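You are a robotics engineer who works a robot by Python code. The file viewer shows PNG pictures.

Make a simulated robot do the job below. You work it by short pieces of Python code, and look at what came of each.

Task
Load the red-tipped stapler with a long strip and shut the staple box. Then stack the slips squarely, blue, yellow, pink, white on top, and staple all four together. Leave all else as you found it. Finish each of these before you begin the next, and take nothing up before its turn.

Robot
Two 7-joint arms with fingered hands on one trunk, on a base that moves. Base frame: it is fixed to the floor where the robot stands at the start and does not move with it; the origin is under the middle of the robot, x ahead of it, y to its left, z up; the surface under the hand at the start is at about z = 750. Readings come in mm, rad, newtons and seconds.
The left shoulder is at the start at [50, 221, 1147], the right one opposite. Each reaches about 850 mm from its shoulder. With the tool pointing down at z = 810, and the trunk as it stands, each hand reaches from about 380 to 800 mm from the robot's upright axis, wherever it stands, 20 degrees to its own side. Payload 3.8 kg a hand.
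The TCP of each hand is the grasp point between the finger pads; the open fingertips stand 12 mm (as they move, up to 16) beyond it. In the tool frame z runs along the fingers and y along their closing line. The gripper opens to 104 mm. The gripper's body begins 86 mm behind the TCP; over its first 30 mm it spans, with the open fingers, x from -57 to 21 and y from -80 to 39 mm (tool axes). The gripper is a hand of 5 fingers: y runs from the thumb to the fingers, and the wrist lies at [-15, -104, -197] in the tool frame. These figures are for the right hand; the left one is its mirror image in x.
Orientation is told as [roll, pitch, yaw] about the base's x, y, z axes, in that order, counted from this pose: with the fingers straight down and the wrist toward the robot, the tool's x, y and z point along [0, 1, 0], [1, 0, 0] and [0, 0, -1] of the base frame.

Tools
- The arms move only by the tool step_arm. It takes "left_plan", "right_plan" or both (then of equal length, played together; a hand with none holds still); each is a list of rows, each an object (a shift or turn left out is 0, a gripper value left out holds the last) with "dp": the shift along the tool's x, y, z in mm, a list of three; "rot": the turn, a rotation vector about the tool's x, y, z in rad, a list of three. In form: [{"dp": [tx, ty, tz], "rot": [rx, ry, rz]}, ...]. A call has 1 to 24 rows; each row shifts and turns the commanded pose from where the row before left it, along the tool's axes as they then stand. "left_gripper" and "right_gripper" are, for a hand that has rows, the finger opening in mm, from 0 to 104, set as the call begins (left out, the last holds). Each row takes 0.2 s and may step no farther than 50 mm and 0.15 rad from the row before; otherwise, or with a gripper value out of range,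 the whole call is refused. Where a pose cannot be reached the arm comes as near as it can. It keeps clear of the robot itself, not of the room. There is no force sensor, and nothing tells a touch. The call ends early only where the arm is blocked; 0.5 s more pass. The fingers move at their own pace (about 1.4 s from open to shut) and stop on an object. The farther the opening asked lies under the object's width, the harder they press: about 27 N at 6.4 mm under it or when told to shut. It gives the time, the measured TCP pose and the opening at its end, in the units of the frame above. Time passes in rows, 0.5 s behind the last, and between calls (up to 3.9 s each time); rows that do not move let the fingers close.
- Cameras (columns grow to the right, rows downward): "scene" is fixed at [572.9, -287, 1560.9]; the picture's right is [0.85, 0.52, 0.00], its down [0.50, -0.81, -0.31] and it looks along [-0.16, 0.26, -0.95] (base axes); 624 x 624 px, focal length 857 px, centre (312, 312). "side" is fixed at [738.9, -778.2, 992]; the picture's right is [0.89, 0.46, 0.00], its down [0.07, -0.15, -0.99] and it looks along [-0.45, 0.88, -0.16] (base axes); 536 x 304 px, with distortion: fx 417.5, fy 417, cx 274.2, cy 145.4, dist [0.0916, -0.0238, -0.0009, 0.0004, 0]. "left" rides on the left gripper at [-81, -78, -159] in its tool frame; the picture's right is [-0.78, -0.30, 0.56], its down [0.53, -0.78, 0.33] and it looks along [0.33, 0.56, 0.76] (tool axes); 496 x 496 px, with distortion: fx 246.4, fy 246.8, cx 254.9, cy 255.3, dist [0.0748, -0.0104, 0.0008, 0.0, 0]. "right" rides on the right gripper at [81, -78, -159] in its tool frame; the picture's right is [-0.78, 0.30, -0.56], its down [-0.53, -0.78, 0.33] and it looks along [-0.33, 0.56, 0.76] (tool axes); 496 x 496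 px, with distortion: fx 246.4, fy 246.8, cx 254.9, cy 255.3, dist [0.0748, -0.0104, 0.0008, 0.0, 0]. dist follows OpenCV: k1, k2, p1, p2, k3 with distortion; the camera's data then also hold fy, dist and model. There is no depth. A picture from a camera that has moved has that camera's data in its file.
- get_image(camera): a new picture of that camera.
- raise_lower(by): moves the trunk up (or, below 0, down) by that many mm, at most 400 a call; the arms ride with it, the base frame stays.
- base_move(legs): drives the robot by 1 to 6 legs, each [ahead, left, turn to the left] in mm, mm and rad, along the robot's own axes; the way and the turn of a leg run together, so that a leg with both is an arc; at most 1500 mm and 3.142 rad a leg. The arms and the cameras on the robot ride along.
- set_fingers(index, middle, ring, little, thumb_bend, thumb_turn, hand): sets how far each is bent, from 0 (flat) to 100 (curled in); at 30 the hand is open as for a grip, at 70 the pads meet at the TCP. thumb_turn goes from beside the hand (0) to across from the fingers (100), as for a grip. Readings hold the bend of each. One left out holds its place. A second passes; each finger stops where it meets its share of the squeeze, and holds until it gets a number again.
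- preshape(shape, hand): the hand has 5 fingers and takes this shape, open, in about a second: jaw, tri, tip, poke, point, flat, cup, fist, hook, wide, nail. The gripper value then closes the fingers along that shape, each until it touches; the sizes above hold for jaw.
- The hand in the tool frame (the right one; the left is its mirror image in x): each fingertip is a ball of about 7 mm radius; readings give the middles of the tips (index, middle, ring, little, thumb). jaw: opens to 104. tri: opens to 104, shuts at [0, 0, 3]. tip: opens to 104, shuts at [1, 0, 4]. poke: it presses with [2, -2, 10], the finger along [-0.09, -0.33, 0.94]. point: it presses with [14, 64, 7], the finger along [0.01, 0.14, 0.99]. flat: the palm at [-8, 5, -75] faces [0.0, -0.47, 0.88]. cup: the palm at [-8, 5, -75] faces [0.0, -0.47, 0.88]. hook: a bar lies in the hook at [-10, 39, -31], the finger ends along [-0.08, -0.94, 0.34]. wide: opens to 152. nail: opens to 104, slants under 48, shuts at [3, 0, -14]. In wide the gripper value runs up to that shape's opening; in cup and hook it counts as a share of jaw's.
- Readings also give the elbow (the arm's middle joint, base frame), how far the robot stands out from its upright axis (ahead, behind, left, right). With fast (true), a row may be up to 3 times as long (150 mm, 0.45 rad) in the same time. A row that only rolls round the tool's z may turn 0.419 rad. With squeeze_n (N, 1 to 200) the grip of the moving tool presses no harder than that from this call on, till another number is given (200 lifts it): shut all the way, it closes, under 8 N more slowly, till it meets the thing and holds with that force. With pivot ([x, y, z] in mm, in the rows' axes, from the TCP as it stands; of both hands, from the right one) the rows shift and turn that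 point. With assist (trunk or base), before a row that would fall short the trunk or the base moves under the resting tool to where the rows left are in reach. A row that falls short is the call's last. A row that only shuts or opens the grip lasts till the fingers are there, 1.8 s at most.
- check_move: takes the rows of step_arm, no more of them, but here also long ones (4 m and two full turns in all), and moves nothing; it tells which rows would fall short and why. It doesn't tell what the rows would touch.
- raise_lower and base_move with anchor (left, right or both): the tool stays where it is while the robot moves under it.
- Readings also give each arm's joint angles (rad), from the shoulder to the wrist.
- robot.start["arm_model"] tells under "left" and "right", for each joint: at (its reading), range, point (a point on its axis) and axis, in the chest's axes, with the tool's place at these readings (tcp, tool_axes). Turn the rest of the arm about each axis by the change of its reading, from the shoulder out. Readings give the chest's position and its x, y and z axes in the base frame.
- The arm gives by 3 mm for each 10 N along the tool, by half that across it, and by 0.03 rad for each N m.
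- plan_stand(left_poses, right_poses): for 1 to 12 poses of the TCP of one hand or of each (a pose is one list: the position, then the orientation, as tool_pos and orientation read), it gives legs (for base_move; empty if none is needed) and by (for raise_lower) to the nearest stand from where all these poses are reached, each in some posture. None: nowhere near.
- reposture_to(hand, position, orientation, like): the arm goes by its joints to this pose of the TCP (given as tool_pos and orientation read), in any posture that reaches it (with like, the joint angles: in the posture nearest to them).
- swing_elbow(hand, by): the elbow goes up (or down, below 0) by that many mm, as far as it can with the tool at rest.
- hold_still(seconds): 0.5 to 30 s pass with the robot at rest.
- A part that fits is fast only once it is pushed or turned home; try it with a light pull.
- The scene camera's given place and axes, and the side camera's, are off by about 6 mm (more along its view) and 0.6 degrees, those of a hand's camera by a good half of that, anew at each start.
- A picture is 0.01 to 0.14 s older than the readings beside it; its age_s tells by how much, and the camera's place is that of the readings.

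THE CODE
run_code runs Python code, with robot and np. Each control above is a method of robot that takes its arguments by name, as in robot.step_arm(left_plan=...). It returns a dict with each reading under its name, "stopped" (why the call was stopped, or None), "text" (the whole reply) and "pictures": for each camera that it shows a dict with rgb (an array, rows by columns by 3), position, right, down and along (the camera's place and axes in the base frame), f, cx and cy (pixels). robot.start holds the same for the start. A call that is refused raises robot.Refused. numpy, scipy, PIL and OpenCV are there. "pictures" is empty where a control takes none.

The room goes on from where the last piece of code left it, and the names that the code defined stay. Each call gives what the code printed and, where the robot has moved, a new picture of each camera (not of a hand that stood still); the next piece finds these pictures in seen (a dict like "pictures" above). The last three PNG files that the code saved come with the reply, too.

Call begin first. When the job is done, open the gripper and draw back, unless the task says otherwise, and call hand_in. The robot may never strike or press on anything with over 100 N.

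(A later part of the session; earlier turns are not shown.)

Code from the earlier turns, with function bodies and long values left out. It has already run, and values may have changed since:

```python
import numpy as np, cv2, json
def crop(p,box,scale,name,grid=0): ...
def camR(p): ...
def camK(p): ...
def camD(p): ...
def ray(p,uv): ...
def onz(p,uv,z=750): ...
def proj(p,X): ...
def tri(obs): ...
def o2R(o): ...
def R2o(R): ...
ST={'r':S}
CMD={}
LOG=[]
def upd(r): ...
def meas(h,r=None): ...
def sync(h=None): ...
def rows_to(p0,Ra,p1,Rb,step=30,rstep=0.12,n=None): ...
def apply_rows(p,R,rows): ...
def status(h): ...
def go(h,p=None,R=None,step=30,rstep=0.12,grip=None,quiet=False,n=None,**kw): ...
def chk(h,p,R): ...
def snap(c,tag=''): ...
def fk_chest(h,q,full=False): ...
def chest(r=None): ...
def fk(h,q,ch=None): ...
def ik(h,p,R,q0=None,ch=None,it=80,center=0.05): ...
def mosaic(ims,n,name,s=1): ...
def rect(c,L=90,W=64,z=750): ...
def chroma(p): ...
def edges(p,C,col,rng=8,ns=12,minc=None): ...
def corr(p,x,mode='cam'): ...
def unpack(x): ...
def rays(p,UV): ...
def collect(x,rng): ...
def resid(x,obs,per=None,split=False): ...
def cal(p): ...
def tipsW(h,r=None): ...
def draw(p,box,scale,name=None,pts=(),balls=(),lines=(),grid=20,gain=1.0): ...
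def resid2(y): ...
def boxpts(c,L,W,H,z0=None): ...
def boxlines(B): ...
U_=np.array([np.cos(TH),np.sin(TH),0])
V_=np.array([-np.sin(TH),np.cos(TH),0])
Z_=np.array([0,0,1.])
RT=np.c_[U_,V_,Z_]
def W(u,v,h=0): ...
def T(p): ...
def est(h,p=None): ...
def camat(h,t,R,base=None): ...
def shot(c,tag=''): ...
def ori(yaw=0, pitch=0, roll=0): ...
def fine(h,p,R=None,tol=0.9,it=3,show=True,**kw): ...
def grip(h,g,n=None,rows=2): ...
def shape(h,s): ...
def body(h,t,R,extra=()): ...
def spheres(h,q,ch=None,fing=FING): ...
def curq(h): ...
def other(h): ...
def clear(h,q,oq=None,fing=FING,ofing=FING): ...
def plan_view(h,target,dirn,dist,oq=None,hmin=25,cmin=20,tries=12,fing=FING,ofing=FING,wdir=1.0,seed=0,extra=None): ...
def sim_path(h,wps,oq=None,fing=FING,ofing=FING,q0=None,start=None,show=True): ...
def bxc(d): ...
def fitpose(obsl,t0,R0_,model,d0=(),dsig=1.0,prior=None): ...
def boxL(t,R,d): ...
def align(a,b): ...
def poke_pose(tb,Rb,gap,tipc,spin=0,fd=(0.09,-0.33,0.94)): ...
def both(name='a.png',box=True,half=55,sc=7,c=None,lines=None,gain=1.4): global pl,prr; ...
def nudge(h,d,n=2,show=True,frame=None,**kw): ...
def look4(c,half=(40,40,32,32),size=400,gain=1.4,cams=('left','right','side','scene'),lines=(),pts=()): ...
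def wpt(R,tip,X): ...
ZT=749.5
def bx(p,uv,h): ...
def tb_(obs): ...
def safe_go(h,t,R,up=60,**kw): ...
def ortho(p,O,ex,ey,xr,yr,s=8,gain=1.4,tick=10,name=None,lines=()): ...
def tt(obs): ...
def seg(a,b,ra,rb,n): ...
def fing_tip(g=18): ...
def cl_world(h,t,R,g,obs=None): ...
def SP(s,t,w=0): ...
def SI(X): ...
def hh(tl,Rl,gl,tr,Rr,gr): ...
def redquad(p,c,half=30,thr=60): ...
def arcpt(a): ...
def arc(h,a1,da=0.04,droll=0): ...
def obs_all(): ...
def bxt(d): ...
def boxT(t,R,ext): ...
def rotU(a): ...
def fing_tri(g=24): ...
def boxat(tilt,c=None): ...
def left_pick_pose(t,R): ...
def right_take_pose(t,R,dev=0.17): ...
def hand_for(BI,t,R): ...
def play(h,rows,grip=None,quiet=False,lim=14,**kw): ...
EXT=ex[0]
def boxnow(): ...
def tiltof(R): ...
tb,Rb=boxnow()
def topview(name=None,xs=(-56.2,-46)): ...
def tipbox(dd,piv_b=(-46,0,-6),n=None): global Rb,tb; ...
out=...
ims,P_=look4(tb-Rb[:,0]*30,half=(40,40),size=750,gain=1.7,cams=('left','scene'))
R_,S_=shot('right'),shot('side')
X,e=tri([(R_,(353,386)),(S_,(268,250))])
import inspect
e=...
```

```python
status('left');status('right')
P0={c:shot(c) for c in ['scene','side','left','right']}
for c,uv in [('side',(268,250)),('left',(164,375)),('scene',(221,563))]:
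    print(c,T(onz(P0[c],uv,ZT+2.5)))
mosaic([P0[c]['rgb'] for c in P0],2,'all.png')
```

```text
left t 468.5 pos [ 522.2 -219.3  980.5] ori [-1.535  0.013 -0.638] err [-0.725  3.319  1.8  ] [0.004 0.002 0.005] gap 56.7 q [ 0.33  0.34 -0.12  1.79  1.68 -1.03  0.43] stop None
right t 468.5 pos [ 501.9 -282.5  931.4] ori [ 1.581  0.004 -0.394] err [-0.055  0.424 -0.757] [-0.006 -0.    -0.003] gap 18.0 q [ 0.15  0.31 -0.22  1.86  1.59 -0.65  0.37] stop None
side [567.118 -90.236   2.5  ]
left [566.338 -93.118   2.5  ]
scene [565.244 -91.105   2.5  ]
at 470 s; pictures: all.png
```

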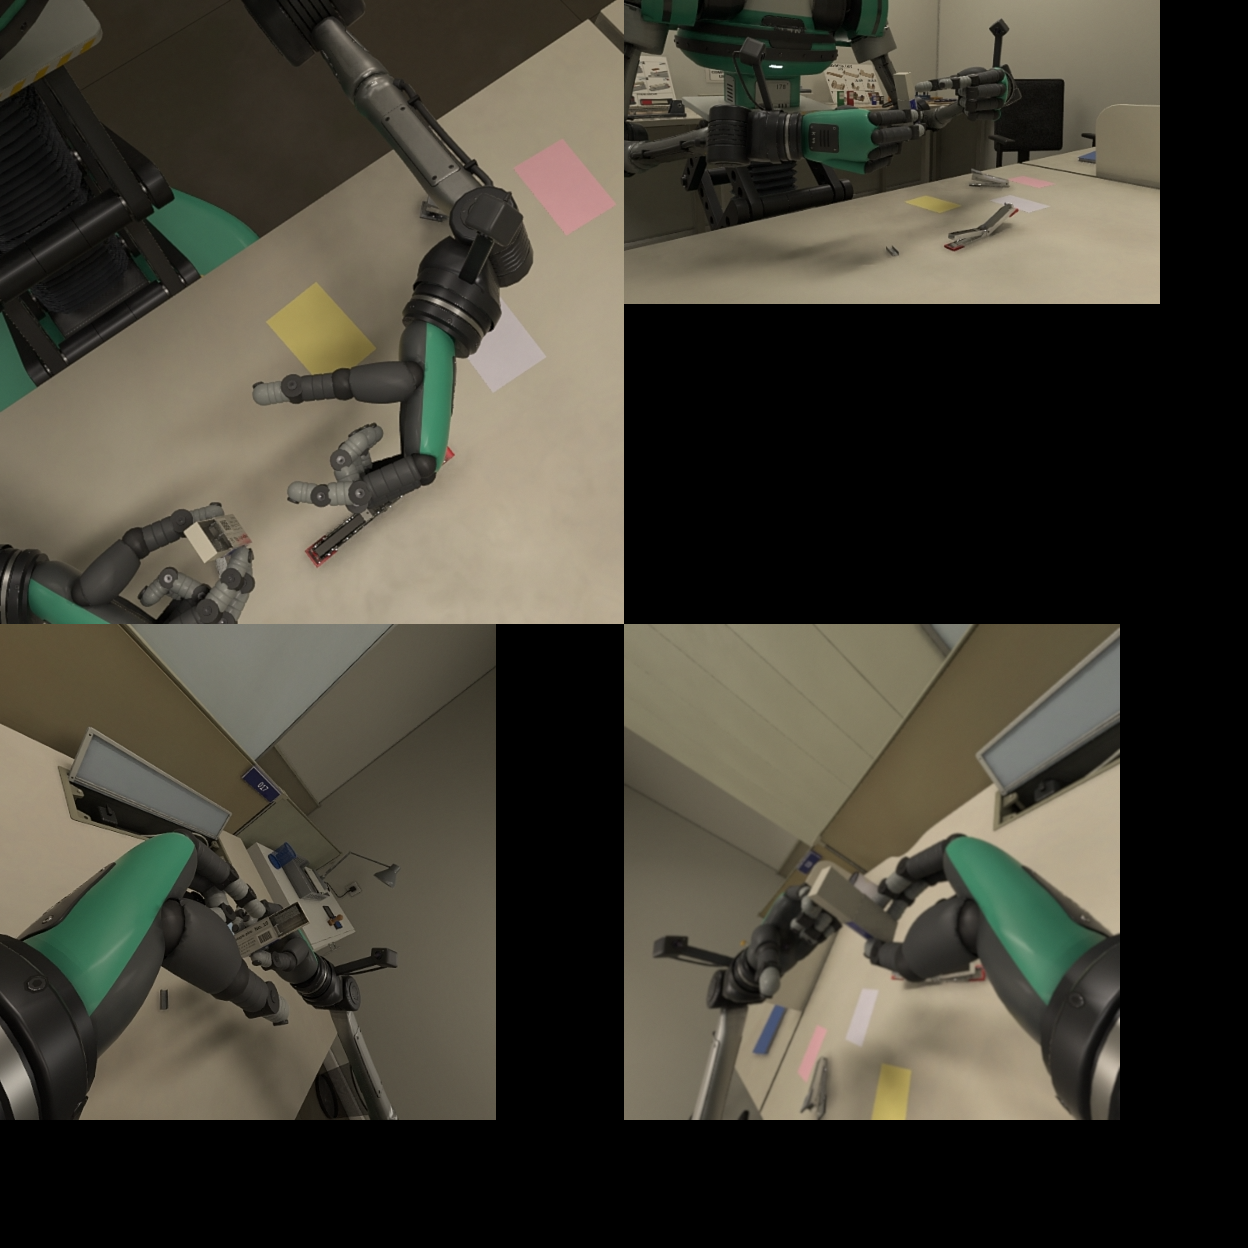

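```python
tb,Rb=boxnow()
c=W(566,-91,2.5)
ims=[]
for cam in ['left','side']:
    p=P0[cam];uv=proj(p,c)
    ims.append(draw(p,(uv[0]-20,uv[1]-20,uv[0]+20,uv[1]+20),14,gain=1.6,grid=10))
ims.append(ortho(P0['left'],W(566,-91,2.4),-V_,U_,(-28,28),(-28,28),s=10,gain=1.6))
ims.append(ortho(P0['left'],tb+Rb[:,2]*0.5,Rb[:,0],Rb[:,1],(-62,-6),(-28,28),s=10,gain=1.8))
mosaic(ims,2,'m.png')
print(T(tb),(RT.T@Rb).round(2))
```

```text
[569.196 -64.437 189.575] [[ 0.    1.   -0.  ]
 [ 0.25 -0.   -0.97]
 [-0.97  0.   -0.25]]
at 470 s; pictures: m.png
```

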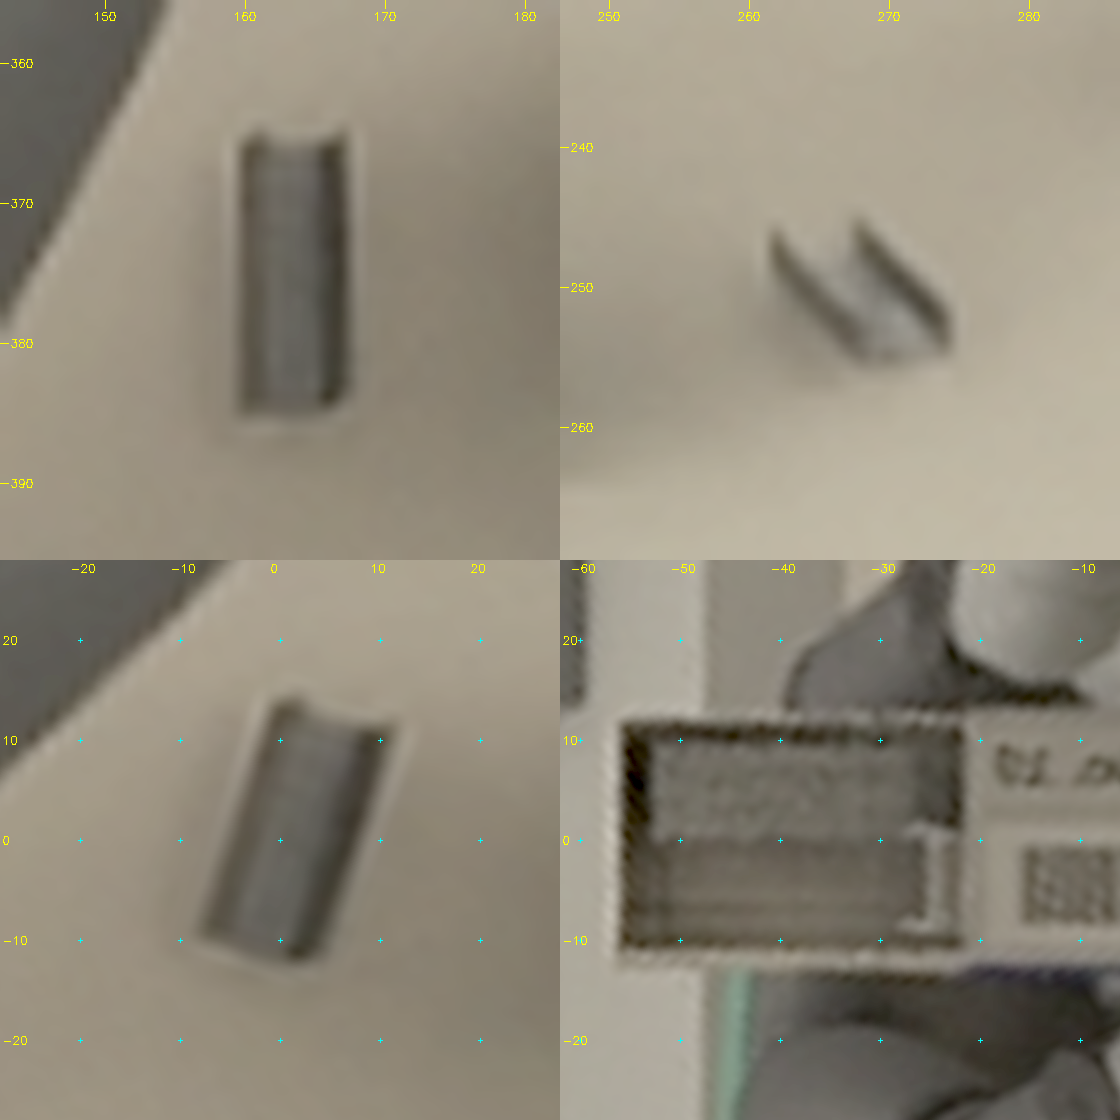

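```python
print(len(LOG))
for p in LOG:
    if p['cam']=='left' and p['id']>len(LOG)-190:
        print(p['id'],p['tag'],T(p['position']).round(0),(RT.T@p['along']).round(2),end=' | ')
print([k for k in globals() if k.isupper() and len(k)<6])
```

```text
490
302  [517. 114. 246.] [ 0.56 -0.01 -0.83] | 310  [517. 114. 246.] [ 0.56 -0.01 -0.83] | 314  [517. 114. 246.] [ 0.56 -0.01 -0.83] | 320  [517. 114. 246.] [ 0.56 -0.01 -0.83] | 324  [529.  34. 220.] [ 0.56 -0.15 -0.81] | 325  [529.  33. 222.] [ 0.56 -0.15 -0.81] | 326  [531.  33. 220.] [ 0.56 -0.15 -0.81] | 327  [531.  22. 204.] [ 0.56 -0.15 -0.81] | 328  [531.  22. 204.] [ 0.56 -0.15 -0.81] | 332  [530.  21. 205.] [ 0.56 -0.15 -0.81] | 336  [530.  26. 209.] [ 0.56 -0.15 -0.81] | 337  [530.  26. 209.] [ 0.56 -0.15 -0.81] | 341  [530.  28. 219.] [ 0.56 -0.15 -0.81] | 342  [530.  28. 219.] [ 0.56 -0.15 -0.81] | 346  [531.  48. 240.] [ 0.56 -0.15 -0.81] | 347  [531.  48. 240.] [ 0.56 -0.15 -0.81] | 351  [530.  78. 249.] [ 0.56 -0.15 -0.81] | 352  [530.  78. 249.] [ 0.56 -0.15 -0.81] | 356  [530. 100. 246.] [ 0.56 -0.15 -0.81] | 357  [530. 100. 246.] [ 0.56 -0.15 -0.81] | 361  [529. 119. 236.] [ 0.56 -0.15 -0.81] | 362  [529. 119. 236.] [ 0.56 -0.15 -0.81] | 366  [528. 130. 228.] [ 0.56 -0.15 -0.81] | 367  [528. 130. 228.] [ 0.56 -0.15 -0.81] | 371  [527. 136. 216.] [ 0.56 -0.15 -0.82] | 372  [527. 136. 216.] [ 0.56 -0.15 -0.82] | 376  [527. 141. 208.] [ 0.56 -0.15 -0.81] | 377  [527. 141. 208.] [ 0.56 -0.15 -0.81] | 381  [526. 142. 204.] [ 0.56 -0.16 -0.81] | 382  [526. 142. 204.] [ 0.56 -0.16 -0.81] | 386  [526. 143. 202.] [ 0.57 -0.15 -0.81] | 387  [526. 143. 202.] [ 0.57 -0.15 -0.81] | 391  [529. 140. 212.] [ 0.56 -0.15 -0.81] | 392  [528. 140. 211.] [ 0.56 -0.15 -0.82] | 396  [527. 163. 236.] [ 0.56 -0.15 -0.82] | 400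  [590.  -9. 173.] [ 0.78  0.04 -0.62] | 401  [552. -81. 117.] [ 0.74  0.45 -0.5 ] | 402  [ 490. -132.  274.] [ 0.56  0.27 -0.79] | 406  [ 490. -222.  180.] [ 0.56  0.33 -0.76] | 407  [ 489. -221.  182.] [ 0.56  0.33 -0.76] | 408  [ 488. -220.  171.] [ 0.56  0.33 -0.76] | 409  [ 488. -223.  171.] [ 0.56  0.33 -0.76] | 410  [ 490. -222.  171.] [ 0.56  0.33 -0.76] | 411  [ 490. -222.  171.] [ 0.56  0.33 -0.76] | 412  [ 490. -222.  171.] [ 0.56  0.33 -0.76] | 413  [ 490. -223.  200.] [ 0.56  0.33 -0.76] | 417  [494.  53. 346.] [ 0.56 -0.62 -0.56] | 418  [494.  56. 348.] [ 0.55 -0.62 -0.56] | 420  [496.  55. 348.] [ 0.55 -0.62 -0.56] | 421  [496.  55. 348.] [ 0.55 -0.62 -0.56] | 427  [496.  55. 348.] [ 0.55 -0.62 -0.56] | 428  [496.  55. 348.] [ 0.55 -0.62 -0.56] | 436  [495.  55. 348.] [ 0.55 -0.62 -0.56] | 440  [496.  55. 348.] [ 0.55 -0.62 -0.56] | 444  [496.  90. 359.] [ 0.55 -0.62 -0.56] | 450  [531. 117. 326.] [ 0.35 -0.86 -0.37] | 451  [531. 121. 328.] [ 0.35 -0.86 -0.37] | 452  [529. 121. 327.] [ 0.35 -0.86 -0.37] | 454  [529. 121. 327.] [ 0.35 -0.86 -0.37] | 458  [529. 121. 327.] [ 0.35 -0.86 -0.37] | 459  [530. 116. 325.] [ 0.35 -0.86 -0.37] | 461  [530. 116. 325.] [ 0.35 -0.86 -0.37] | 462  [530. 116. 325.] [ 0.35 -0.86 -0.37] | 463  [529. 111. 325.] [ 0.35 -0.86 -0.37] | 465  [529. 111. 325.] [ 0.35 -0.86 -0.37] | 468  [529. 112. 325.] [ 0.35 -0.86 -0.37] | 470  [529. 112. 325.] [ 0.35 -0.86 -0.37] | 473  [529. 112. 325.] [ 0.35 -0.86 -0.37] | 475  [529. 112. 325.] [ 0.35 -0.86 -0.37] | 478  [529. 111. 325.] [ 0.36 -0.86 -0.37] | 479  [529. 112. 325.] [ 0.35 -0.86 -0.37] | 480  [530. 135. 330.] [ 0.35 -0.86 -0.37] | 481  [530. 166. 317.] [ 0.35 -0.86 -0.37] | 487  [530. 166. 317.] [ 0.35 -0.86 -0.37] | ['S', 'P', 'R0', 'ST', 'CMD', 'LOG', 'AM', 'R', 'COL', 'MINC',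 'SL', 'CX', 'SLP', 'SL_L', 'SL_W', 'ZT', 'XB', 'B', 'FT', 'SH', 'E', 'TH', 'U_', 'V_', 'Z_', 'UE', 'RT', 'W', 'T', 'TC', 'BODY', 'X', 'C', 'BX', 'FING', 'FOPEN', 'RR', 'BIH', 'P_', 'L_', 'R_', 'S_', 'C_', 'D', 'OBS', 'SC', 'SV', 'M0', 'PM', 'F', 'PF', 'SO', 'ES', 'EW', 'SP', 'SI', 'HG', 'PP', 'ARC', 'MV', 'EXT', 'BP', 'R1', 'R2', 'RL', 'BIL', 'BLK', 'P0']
at 470 s; pictures: none, as the robot has not moved
```

```python
ims=[]
for i in [401,406,440,444,452,458,462,465,470,475,478,479,480,481,487]:
    p=LOG[i]
    q=cal(p)
    c=W(570,-110,200) if i>=417 else W(568,-150,5)
    if i==401: c=W(568,-150,5)
    uv=proj(q,c)
    if i>=450: uv=proj(q,W(570,-75,215))
    hf=55
    uv=np.clip(np.round(uv),hf,[496-hf,496-hf])
    im=draw(p,(uv[0]-hf,uv[1]-hf,uv[0]+hf,uv[1]+hf),3.6,gain=1.7,grid=0)
    cv2.putText(im,str(i),(5,20),0,0.6,(255,255,0),2);ims.append(im)
mosaic(ims,4,'m.png')
```

```text
at 470 s; pictures: m.png
```

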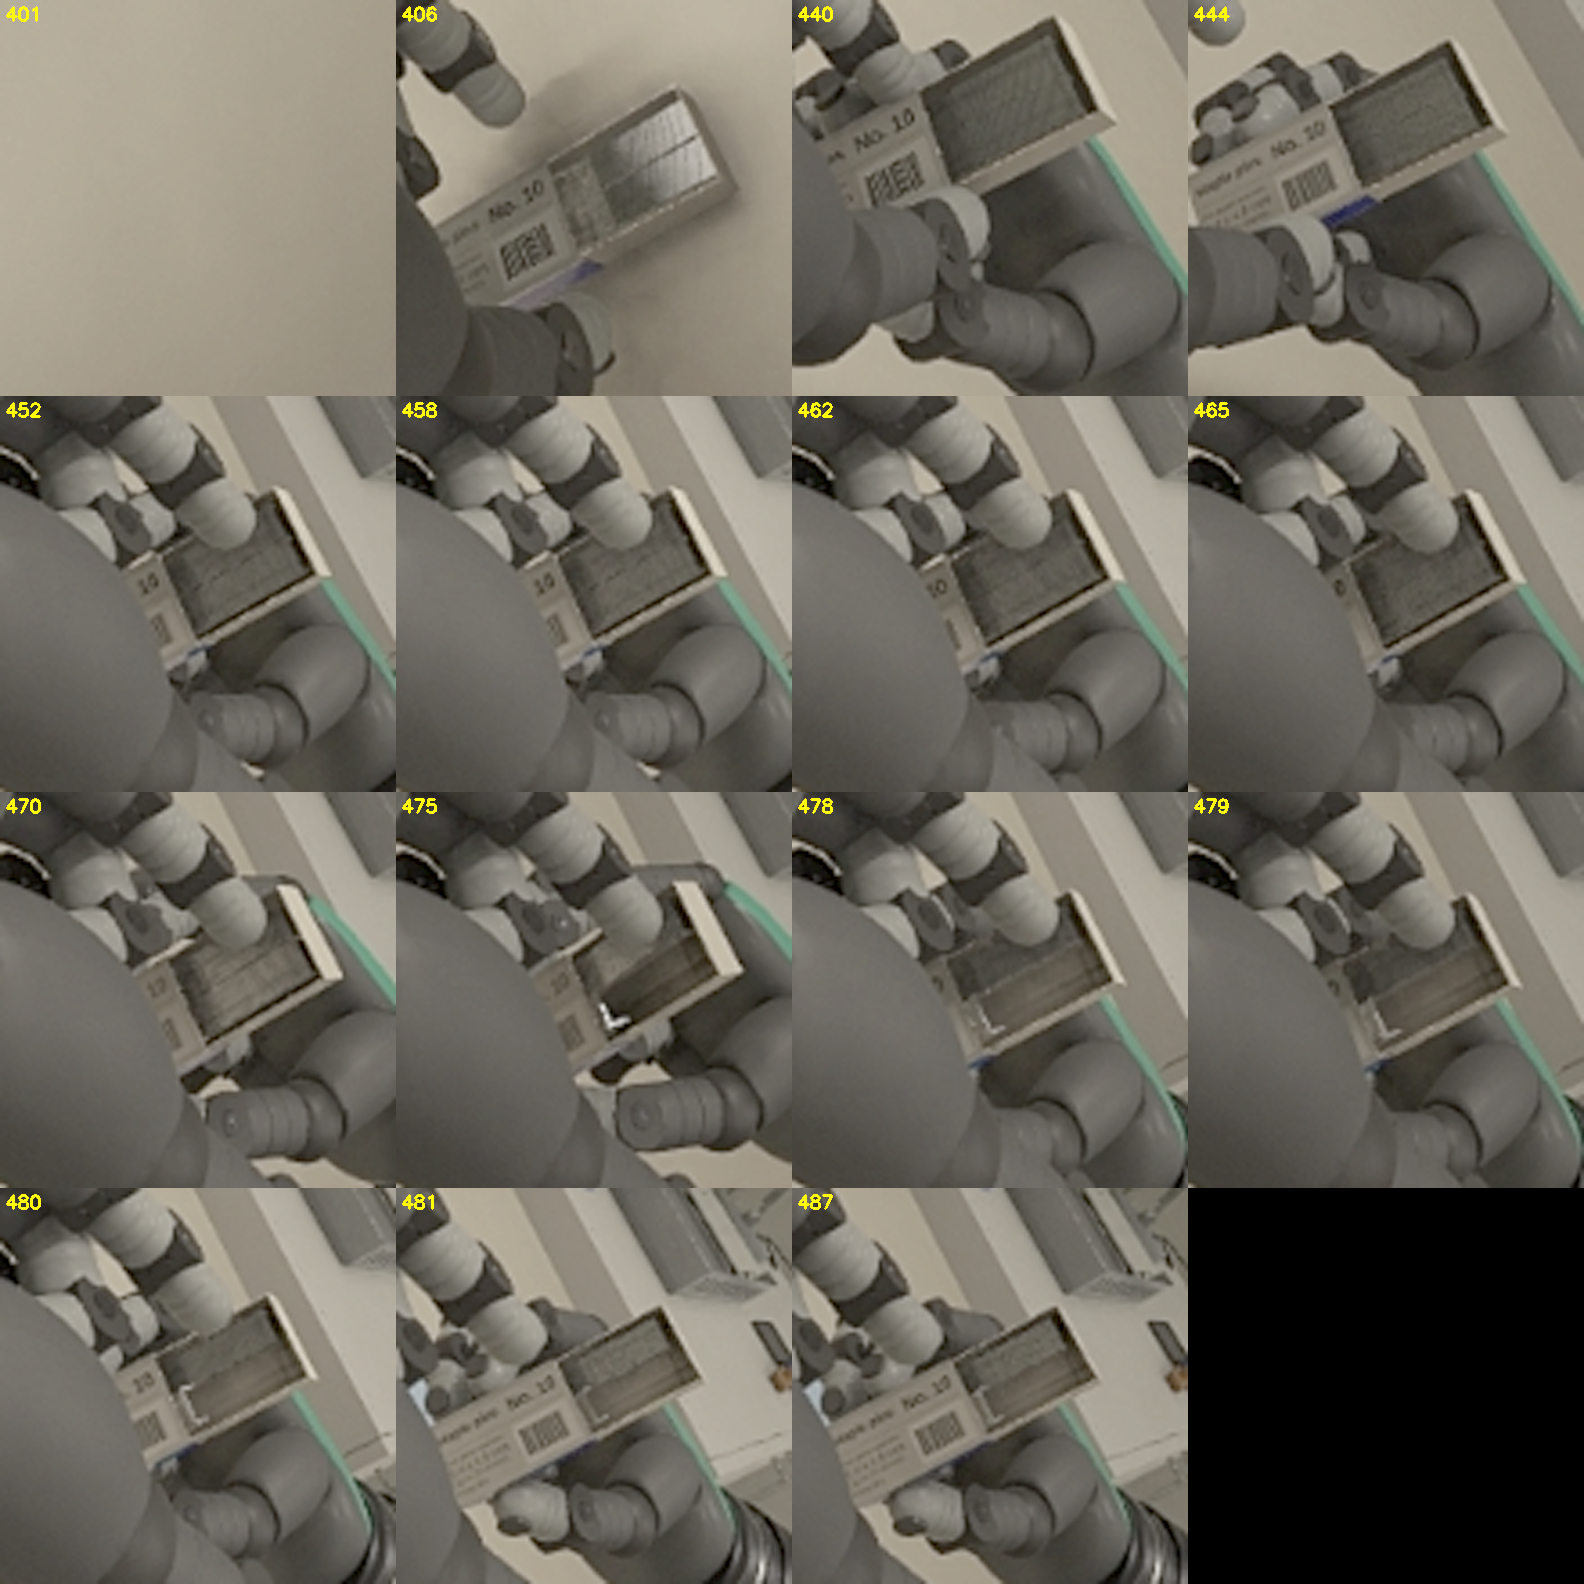

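```python
sync('left')
r=grip('left',46,200,rows=4)
tb,Rb=boxnow()
pl,Rl=left_pick_pose(tb,Rb)
pre=pl-Rl[:,2]*38
print(T(CMD['left'][0]),T(pre),T(pl),R2o(RT.T@Rl))
print(chk('left',pre,Rl))
q,res=sim_path('left',[(pre,Rl),(pl,Rl)],show=False);print(res.round(2)[[0,len(res)//2,-1]],res[:,3].min())
fine('left',pre,Rl,step=12,rstep=0.06)
ims,P_=look4(tb,half=(70,70,50,60),lines=boxT(tb,Rb,EXT));mosaic(ims,2,'m.png')
```

```text
left gap 46.7 tips [[-0.1, 29.4, 4.3], [8.4, -4.4, -48.0], [25.3, -7.2, -55.4], [36.0, -8.3, -62.2], [0.3, -30.8, 3.5]] bend [52.0, 93.0, 95.0, 96.0, 52.0, 100.0]
[566.374  -2.338 231.   ] [569.618 -25.295 217.26 ] [569.506 -62.073 207.703] [-1.317 -0.003 -0.004]
every row is in reach
left fingertips at the last pose, as now bent (base frame): [[542.0, -259.0, 966.0], [530.0, -198.0, 970.0], [532.0, -186.0, 956.0], [535.0, -177.0, 947.0], [486.0, -234.0, 966.0]]
[[ 0.    0.    0.59 43.52 73.87]
 [ 0.    0.    0.49 13.45 75.66]
 [ 0.    0.    0.5  -0.37 74.17]] -0.37224836520261917
left at [569.96  -24.929 217.289] err [0.342 0.366 0.03 ] 0.007 k 2 gap 46.7 q [ 0.25  0.38 -0.22  2.03  1.18 -0.83  0.76]
at 477 s; pictures: scene, left, side, m.png
```

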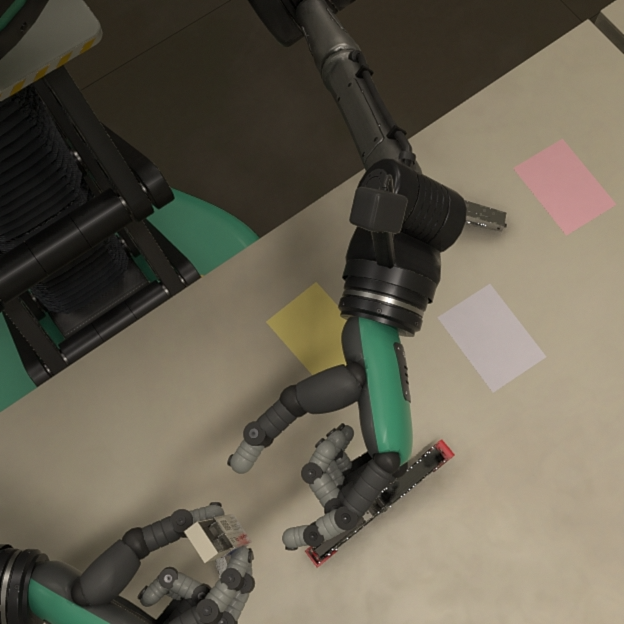

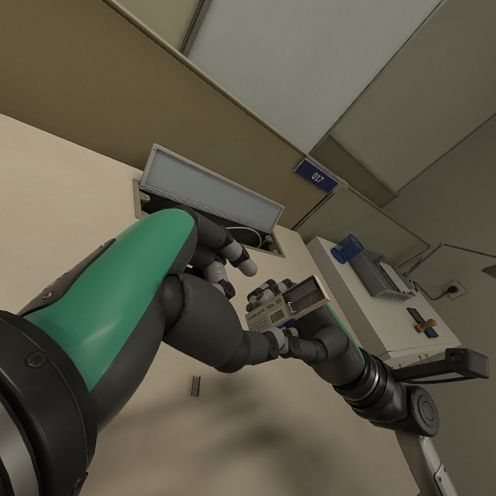

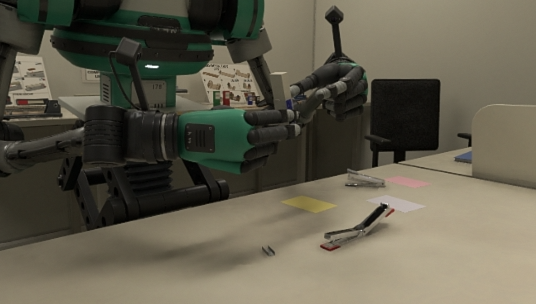

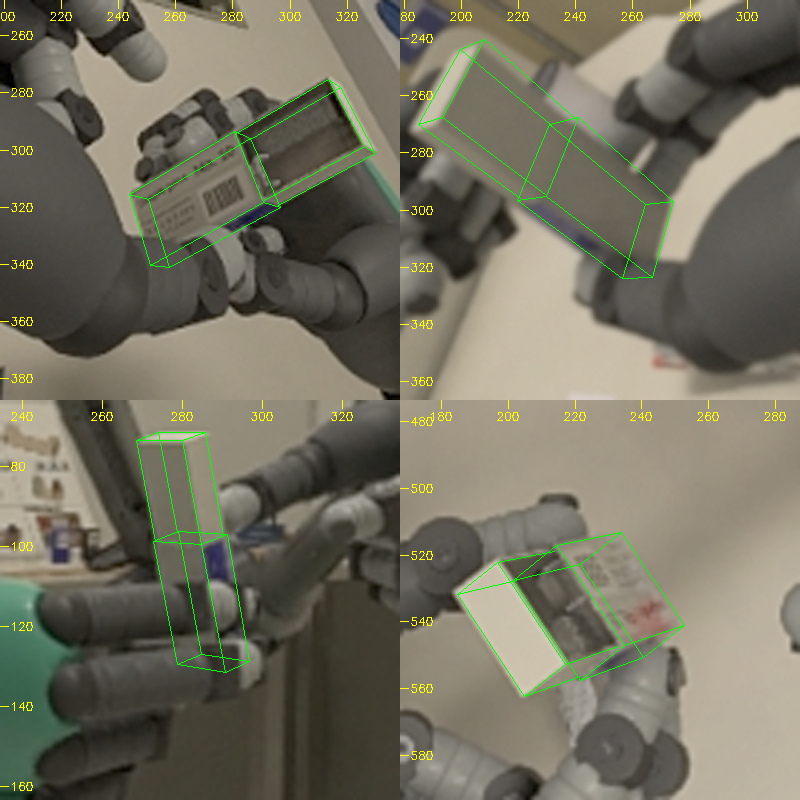

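```python
pl2=pl+Rl@np.array([0,0,0.8])
fine('left',pl2,Rl,step=6)
B=shot('left')['B'];print(((B[[0,4]]-tb)@Rb).round(1))
r=grip('left',30,200,rows=2)
r=grip('left',10,6,rows=6)
B=shot('left')['B'];print(((B[[0,4]]-tb)@Rb).round(1))
B=shot('right')['B'];print(((B[[0,1,4]]-tb)@Rb).round(1))
ims,P_=look4(tb,half=(70,70,50,60),lines=boxT(tb,Rb,EXT));mosaic(ims,2,'m.png')
```

```text
left at [569.674 -63.554 207.705] err [ 0.17  -0.706  0.203] 0.005 k 2 gap 46.7 q [ 0.27  0.31 -0.3   2.01  1.04 -0.79  0.8 ]
[[-17.5  30.   -1.1]
 [-17.1 -30.2  -1.8]]
left gap 27.5 tips [[0.5, 20.9, 4.9], [8.4, -4.4, -48.0], [25.3, -7.2, -55.4], [36.0, -8.3, -62.2], [0.1, -21.8, 2.9]] bend [59.0, 93.0, 95.0, 96.0, 60.0, 100.0]
left gap 17.9 tips [[-0.4, 16.8, 3.8], [7.9, -2.4, -58.4], [25.5, -5.9, -65.2], [36.2, -5.4, -70.6], [0.1, -17.6, 2.7]] bend [62.0, 100.0, 100.0, 100.0, 63.0, 100.0]
[[-17.8  17.3  -1.6]
 [-17.3 -17.1  -2.6]]
[[  0.2  17.5  -0.1]
 [ 14.9  16.9   4.4]
 [  7.1 -19.    1.5]]
at 487 s; pictures: scene, left, side, m.png
```

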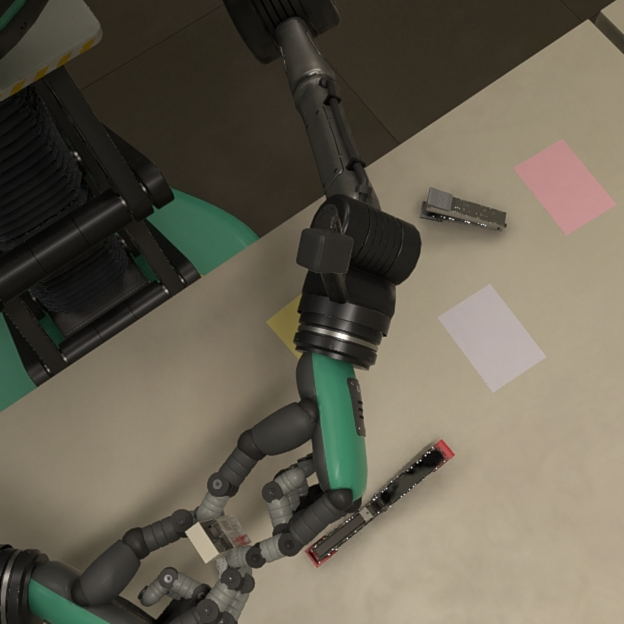

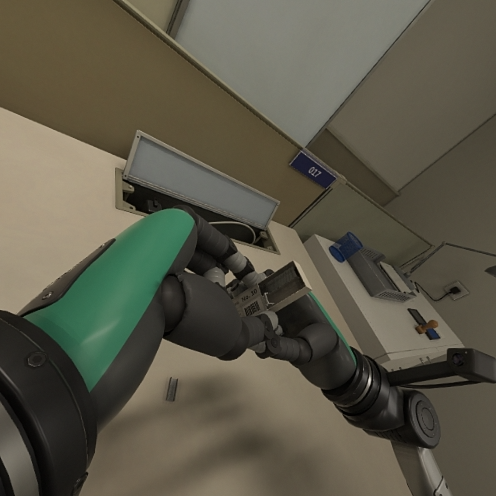

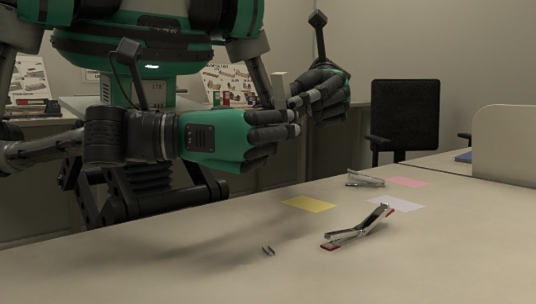

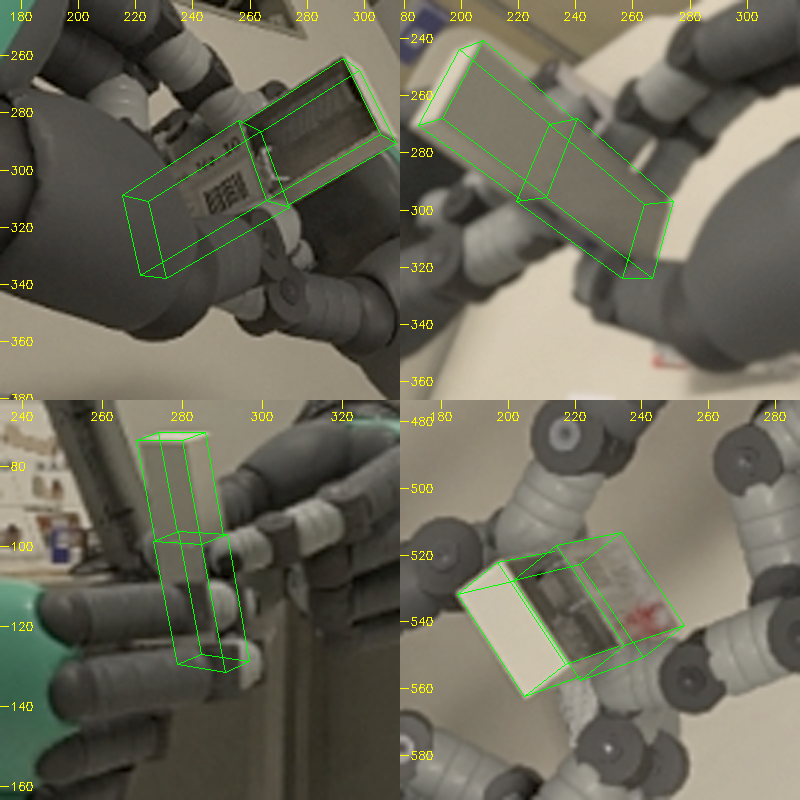

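```python
tL,RLm=est('left');BIL=(RLm.T@(tb-tL),RLm.T@Rb)
r=grip('right',42,6,rows=8)
r=grip('right',44,200,rows=2)
def boxnowL():
    t,R=est('left');return t+R@BIL[0],R@BIL[1]
ims,P_=look4(tb,half=(70,70,50,60),lines=boxT(*boxnowL(),EXT));mosaic(ims,2,'m.png')
```

```text
right gap 41.6 tips [[9.1, 28.5, 4.2], [-8.0, 28.3, 4.1], [-24.7, -6.7, -56.4], [-35.4, -9.3, -62.3], [-1.1, -28.7, 2.5]] bend [54.0, 54.0, 95.0, 96.0, 54.0, 100.0]
right gap 43.3 tips [[9.0, 29.2, 3.5], [-8.3, 29.7, 4.2], [-24.7, -6.7, -56.4], [-35.4, -9.3, -62.3], [0.3, -30.0, 2.9]] bend [53.0, 53.0, 95.0, 96.0, 53.0, 100.0]
at 493 s; pictures: scene, right, side, m.png
```

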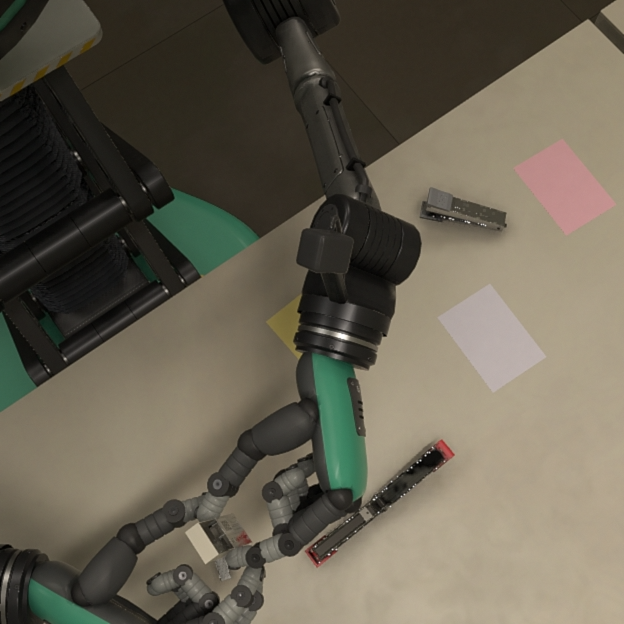

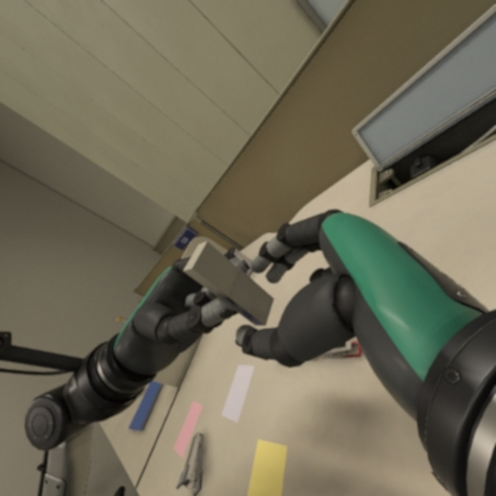

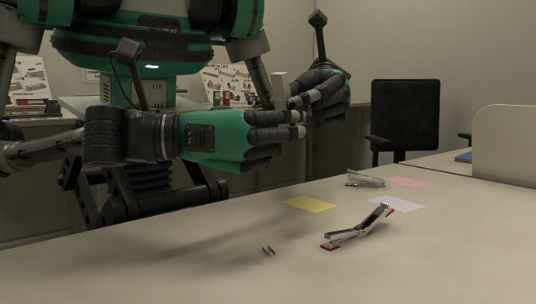

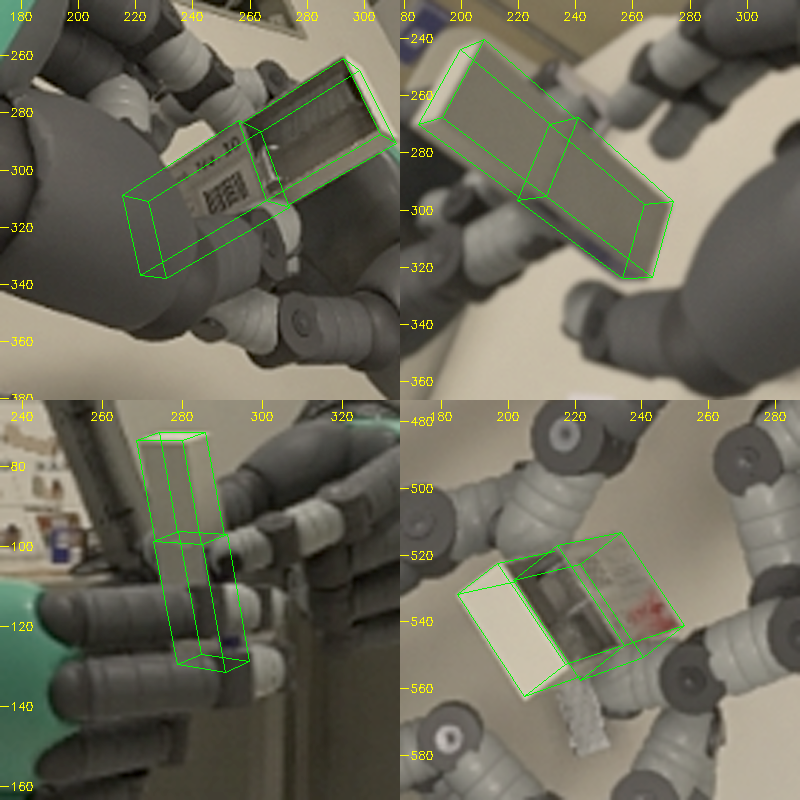

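```python
p,R=CMD['right']
go('right',p-R[:,2]*50,quiet=True,step=10)
print(chk('right',W(540,-290,215),ori(0,0,1.2)))
go('right',W(540,-290,215),ori(0,0,1.2),step=22,rstep=0.08)
for h,yw in [('left',-1.91),('left',-1.5),('left',-0.34),('right',1.23)]:
    try: print(h,yw,ik(h,W(566,-91,5),ori(yw,0,0),curq(h)))
    except Exception as e: print(e)
```

```text
every row is in reach
right fingertips at the last pose, as now bent (base frame): [[416.0, -479.0, 972.0], [414.0, -485.0, 956.0], [357.0, -528.0, 962.0], [351.0, -536.0, 954.0], [360.0, -460.0, 964.0]]
right t 499.6 pos [ 386.8 -474.8  964.8] ori [ 1.197 -0.008 -0.393] err [-0.755  0.069  0.3  ] [-0.006 -0.006  0.   ] gap 43.3 q [-0.02  0.76  0.3   1.95  1.8  -1.01  0.36] stop None
left -1.91 (array([ 1.059,  0.203, -1.087,  1.094,  1.478, -1.3  , -1.266]), np.float64(2.454202677763894e-13), np.float64(4.686766799275849e-16), np.float64(0.6040271901300525))
left -1.5 (array([ 0.965,  0.329, -1.078,  1.354,  1.281, -1.089, -0.766]), np.float64(2.1934950269202788e-13), np.float64(3.9464065113442046e-16), np.float64(0.7299341892213528))
left -0.34 (array([ 0.813,  0.326, -1.132,  1.679,  0.286, -1.227,  0.816]), np.float64(3.5448890921732133e-13), np.float64(3.9485057751704136e-16), np.float64(0.7272773774885634))
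right 1.23 (array([ 0.832,  0.589, -0.974,  1.601,  1.186, -1.021, -0.53 ]), np.float64(6.703246762680666e-14), np.float64(3.482871342010094e-16), np.float64(0.9118688283521168))
at 500 s; pictures: scene, right, side
```

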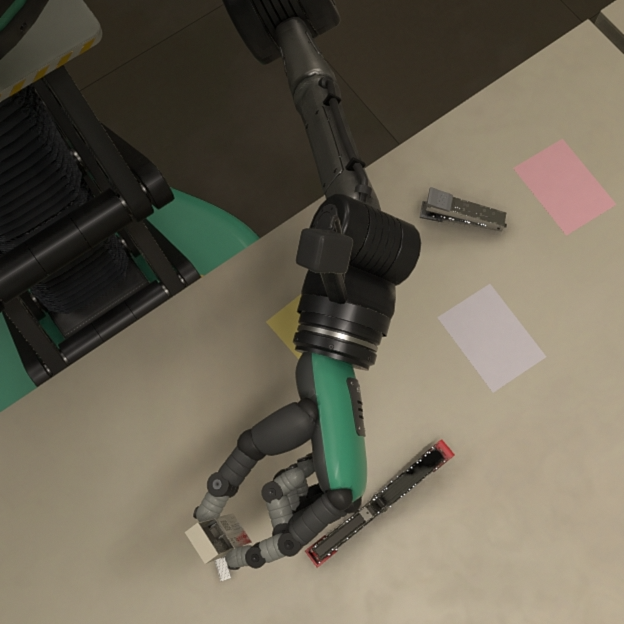

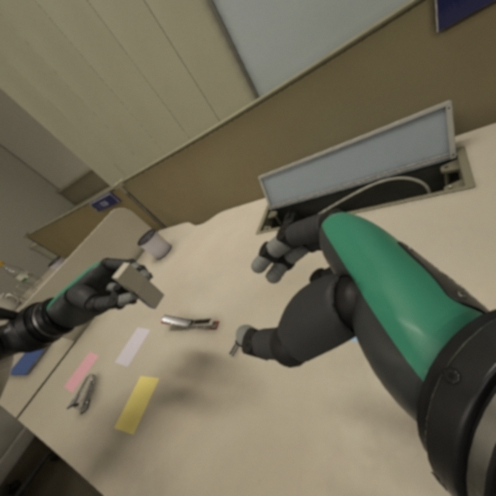

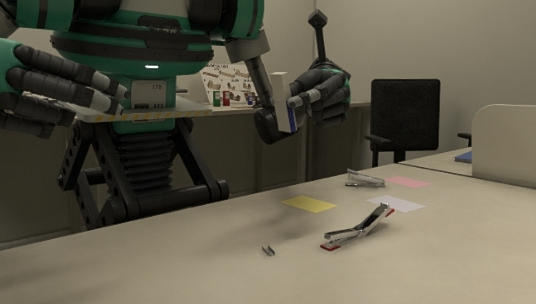

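```python
BPOS=W(475,-95,5.75)
p1,R1=hand_for(BIL,W(520,-70,150),ori())
p2,R2=hand_for(BIL,BPOS+Z_*14,ori())
sim_path('left',[(p1,R1),(p2,R2)])
go('left',p1,R1,step=12,rstep=0.06,quiet=True)
fine('left',p2,R2,step=16)
ims,P_=look4(BPOS,half=(70,70,50,60),lines=boxT(*boxnowL(),EXT));mosaic(ims,2,'m.png')
```

```text
leg: ikerr 0.0 0.000 margin 0.18 clear 150 h 70 [ 1.04  0.28 -1.13  1.99  0.37 -1.83  1.22]
  leg: ikerr 0.0 0.000 margin 0.22 clear 126 h 13 [ 0.86  0.28 -1.37  1.9   0.13 -1.64  1.38]
left at [ 475.753 -110.581   25.148] err [0.27  1.815 0.073] 0.006 k 3 gap 17.8 q [ 0.73  0.26 -1.25  1.91  0.03 -1.65  1.26]
at 510 s; pictures: scene, left, side, m.png
```

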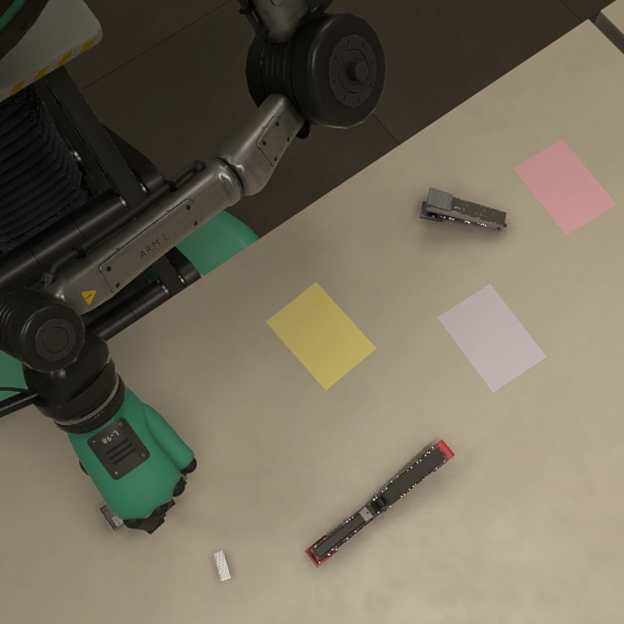

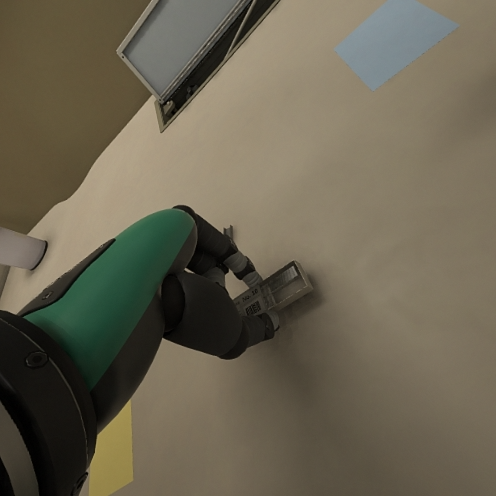

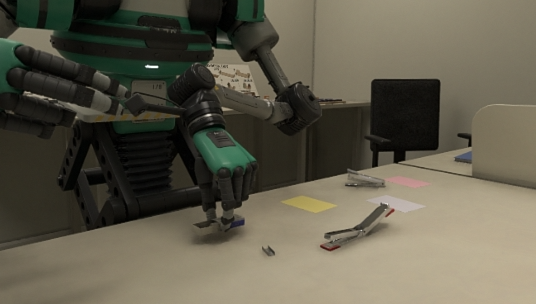

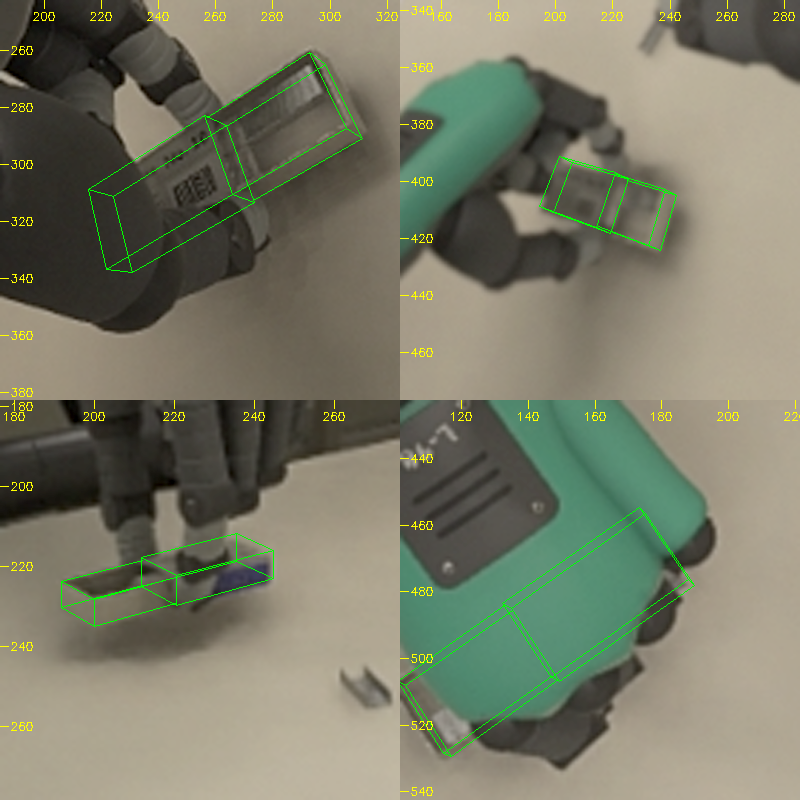

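```python
ims,P_=look4(BPOS+Z_*10-V_*15,half=(60,45,36,60),size=600);mosaic(ims[:3],3,'m.png')
print(ST['r']['left_fingertips'],T(shot('left')['B'][[0,4]]))
```

```text
Traceback (most recent call last):
  File "code84", line 3, in <module>
    print(ST['r']['left_fingertips'],T(shot('left')['B'][[0,4]]))
                                     ~^^^^^^^^^^^^^^^^^^^^^^^^^^
  File "code11", line 12, in T
    def T(p): return np.array([p@U_,p@V_,p[2]-ZT])
                                         ~^^^
IndexError: index 2 is out of bounds for axis 0 with size 2
at 510 s; pictures: m.png
```

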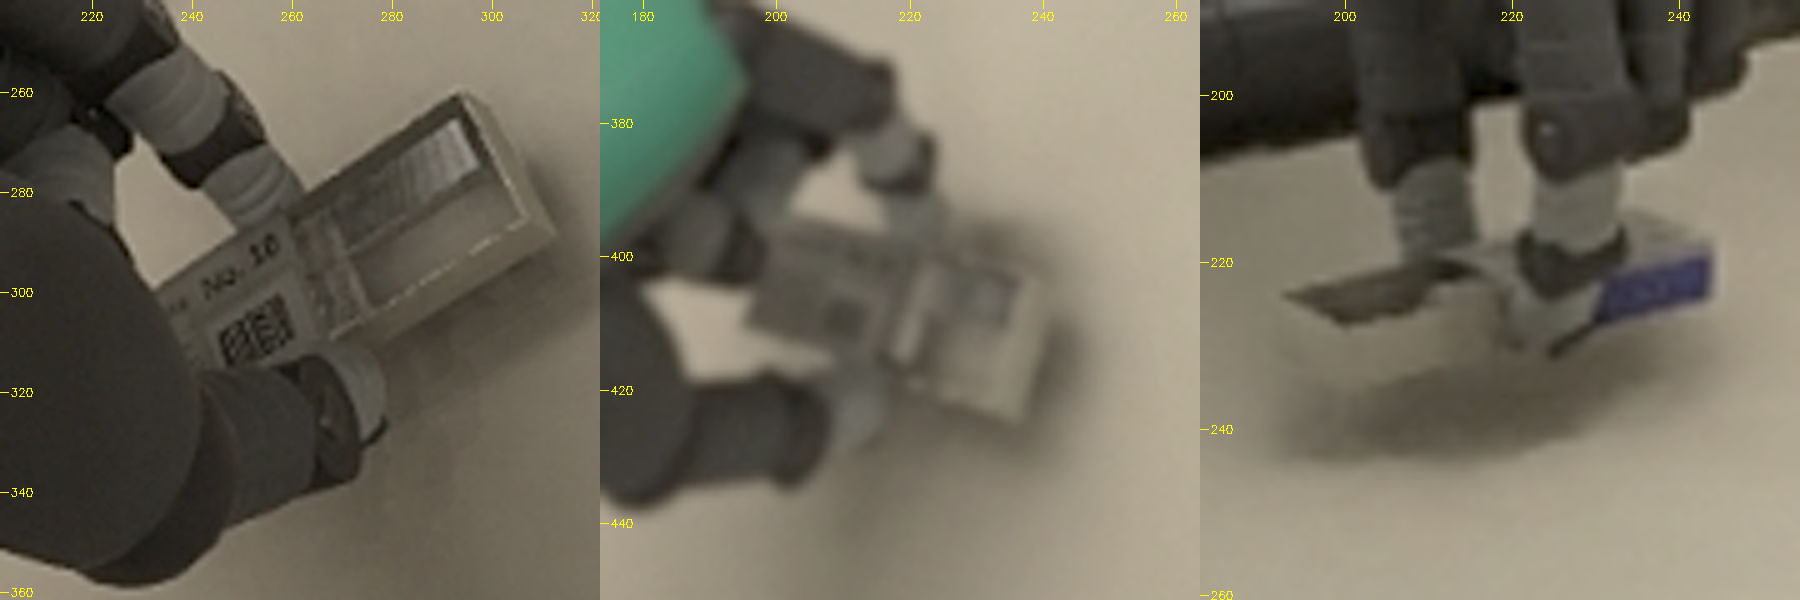

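```python
t,R=est('left')
tbx,Rbx=boxnowL();print(T(tbx))
dz=T(tbx)[2]-5.75
go('left',CMD['left'][0]-Z_*(dz-4),quiet=True,n=3)
tbx,Rbx=boxnowL();print(T(tbx))
go('left',CMD['left'][0]-Z_*(T(tbx)[2]-5.75-0.3),quiet=True,n=2)
tbx,Rbx=boxnowL();print(T(tbx))
r=grip('left',36,6,rows=7)
r=grip('left',40,200,rows=1)
go('left',CMD['left'][0]+Z_*60,quiet=True,step=10)
ims,P_=look4(tbx-V_*15,half=(50,45,36,60),size=600,lines=boxT(tbx,Rbx,EXT));mosaic(ims[:3],3,'m.png')
```

```text
[475.284 -93.192  19.798]
[474.933 -94.011   9.635]
[473.609 -93.985   8.148]
left gap 34.4 tips [[0.1, 24.2, 3.5], [7.9, -4.7, -48.7], [24.9, -7.0, -56.3], [37.4, -7.9, -62.5], [0.6, -24.5, 3.0]] bend [57.0, 94.0, 96.0, 97.0, 57.0, 100.0]
left gap 37.5 tips [[-0.8, 25.7, 4.0], [8.4, -3.3, -47.0], [25.4, -7.2, -56.5], [35.1, -8.3, -62.3], [-0.4, -27.3, 3.3]] bend [55.0, 93.0, 95.0, 96.0, 56.0, 100.0]
at 517 s; pictures: scene, left, side, m.png
```

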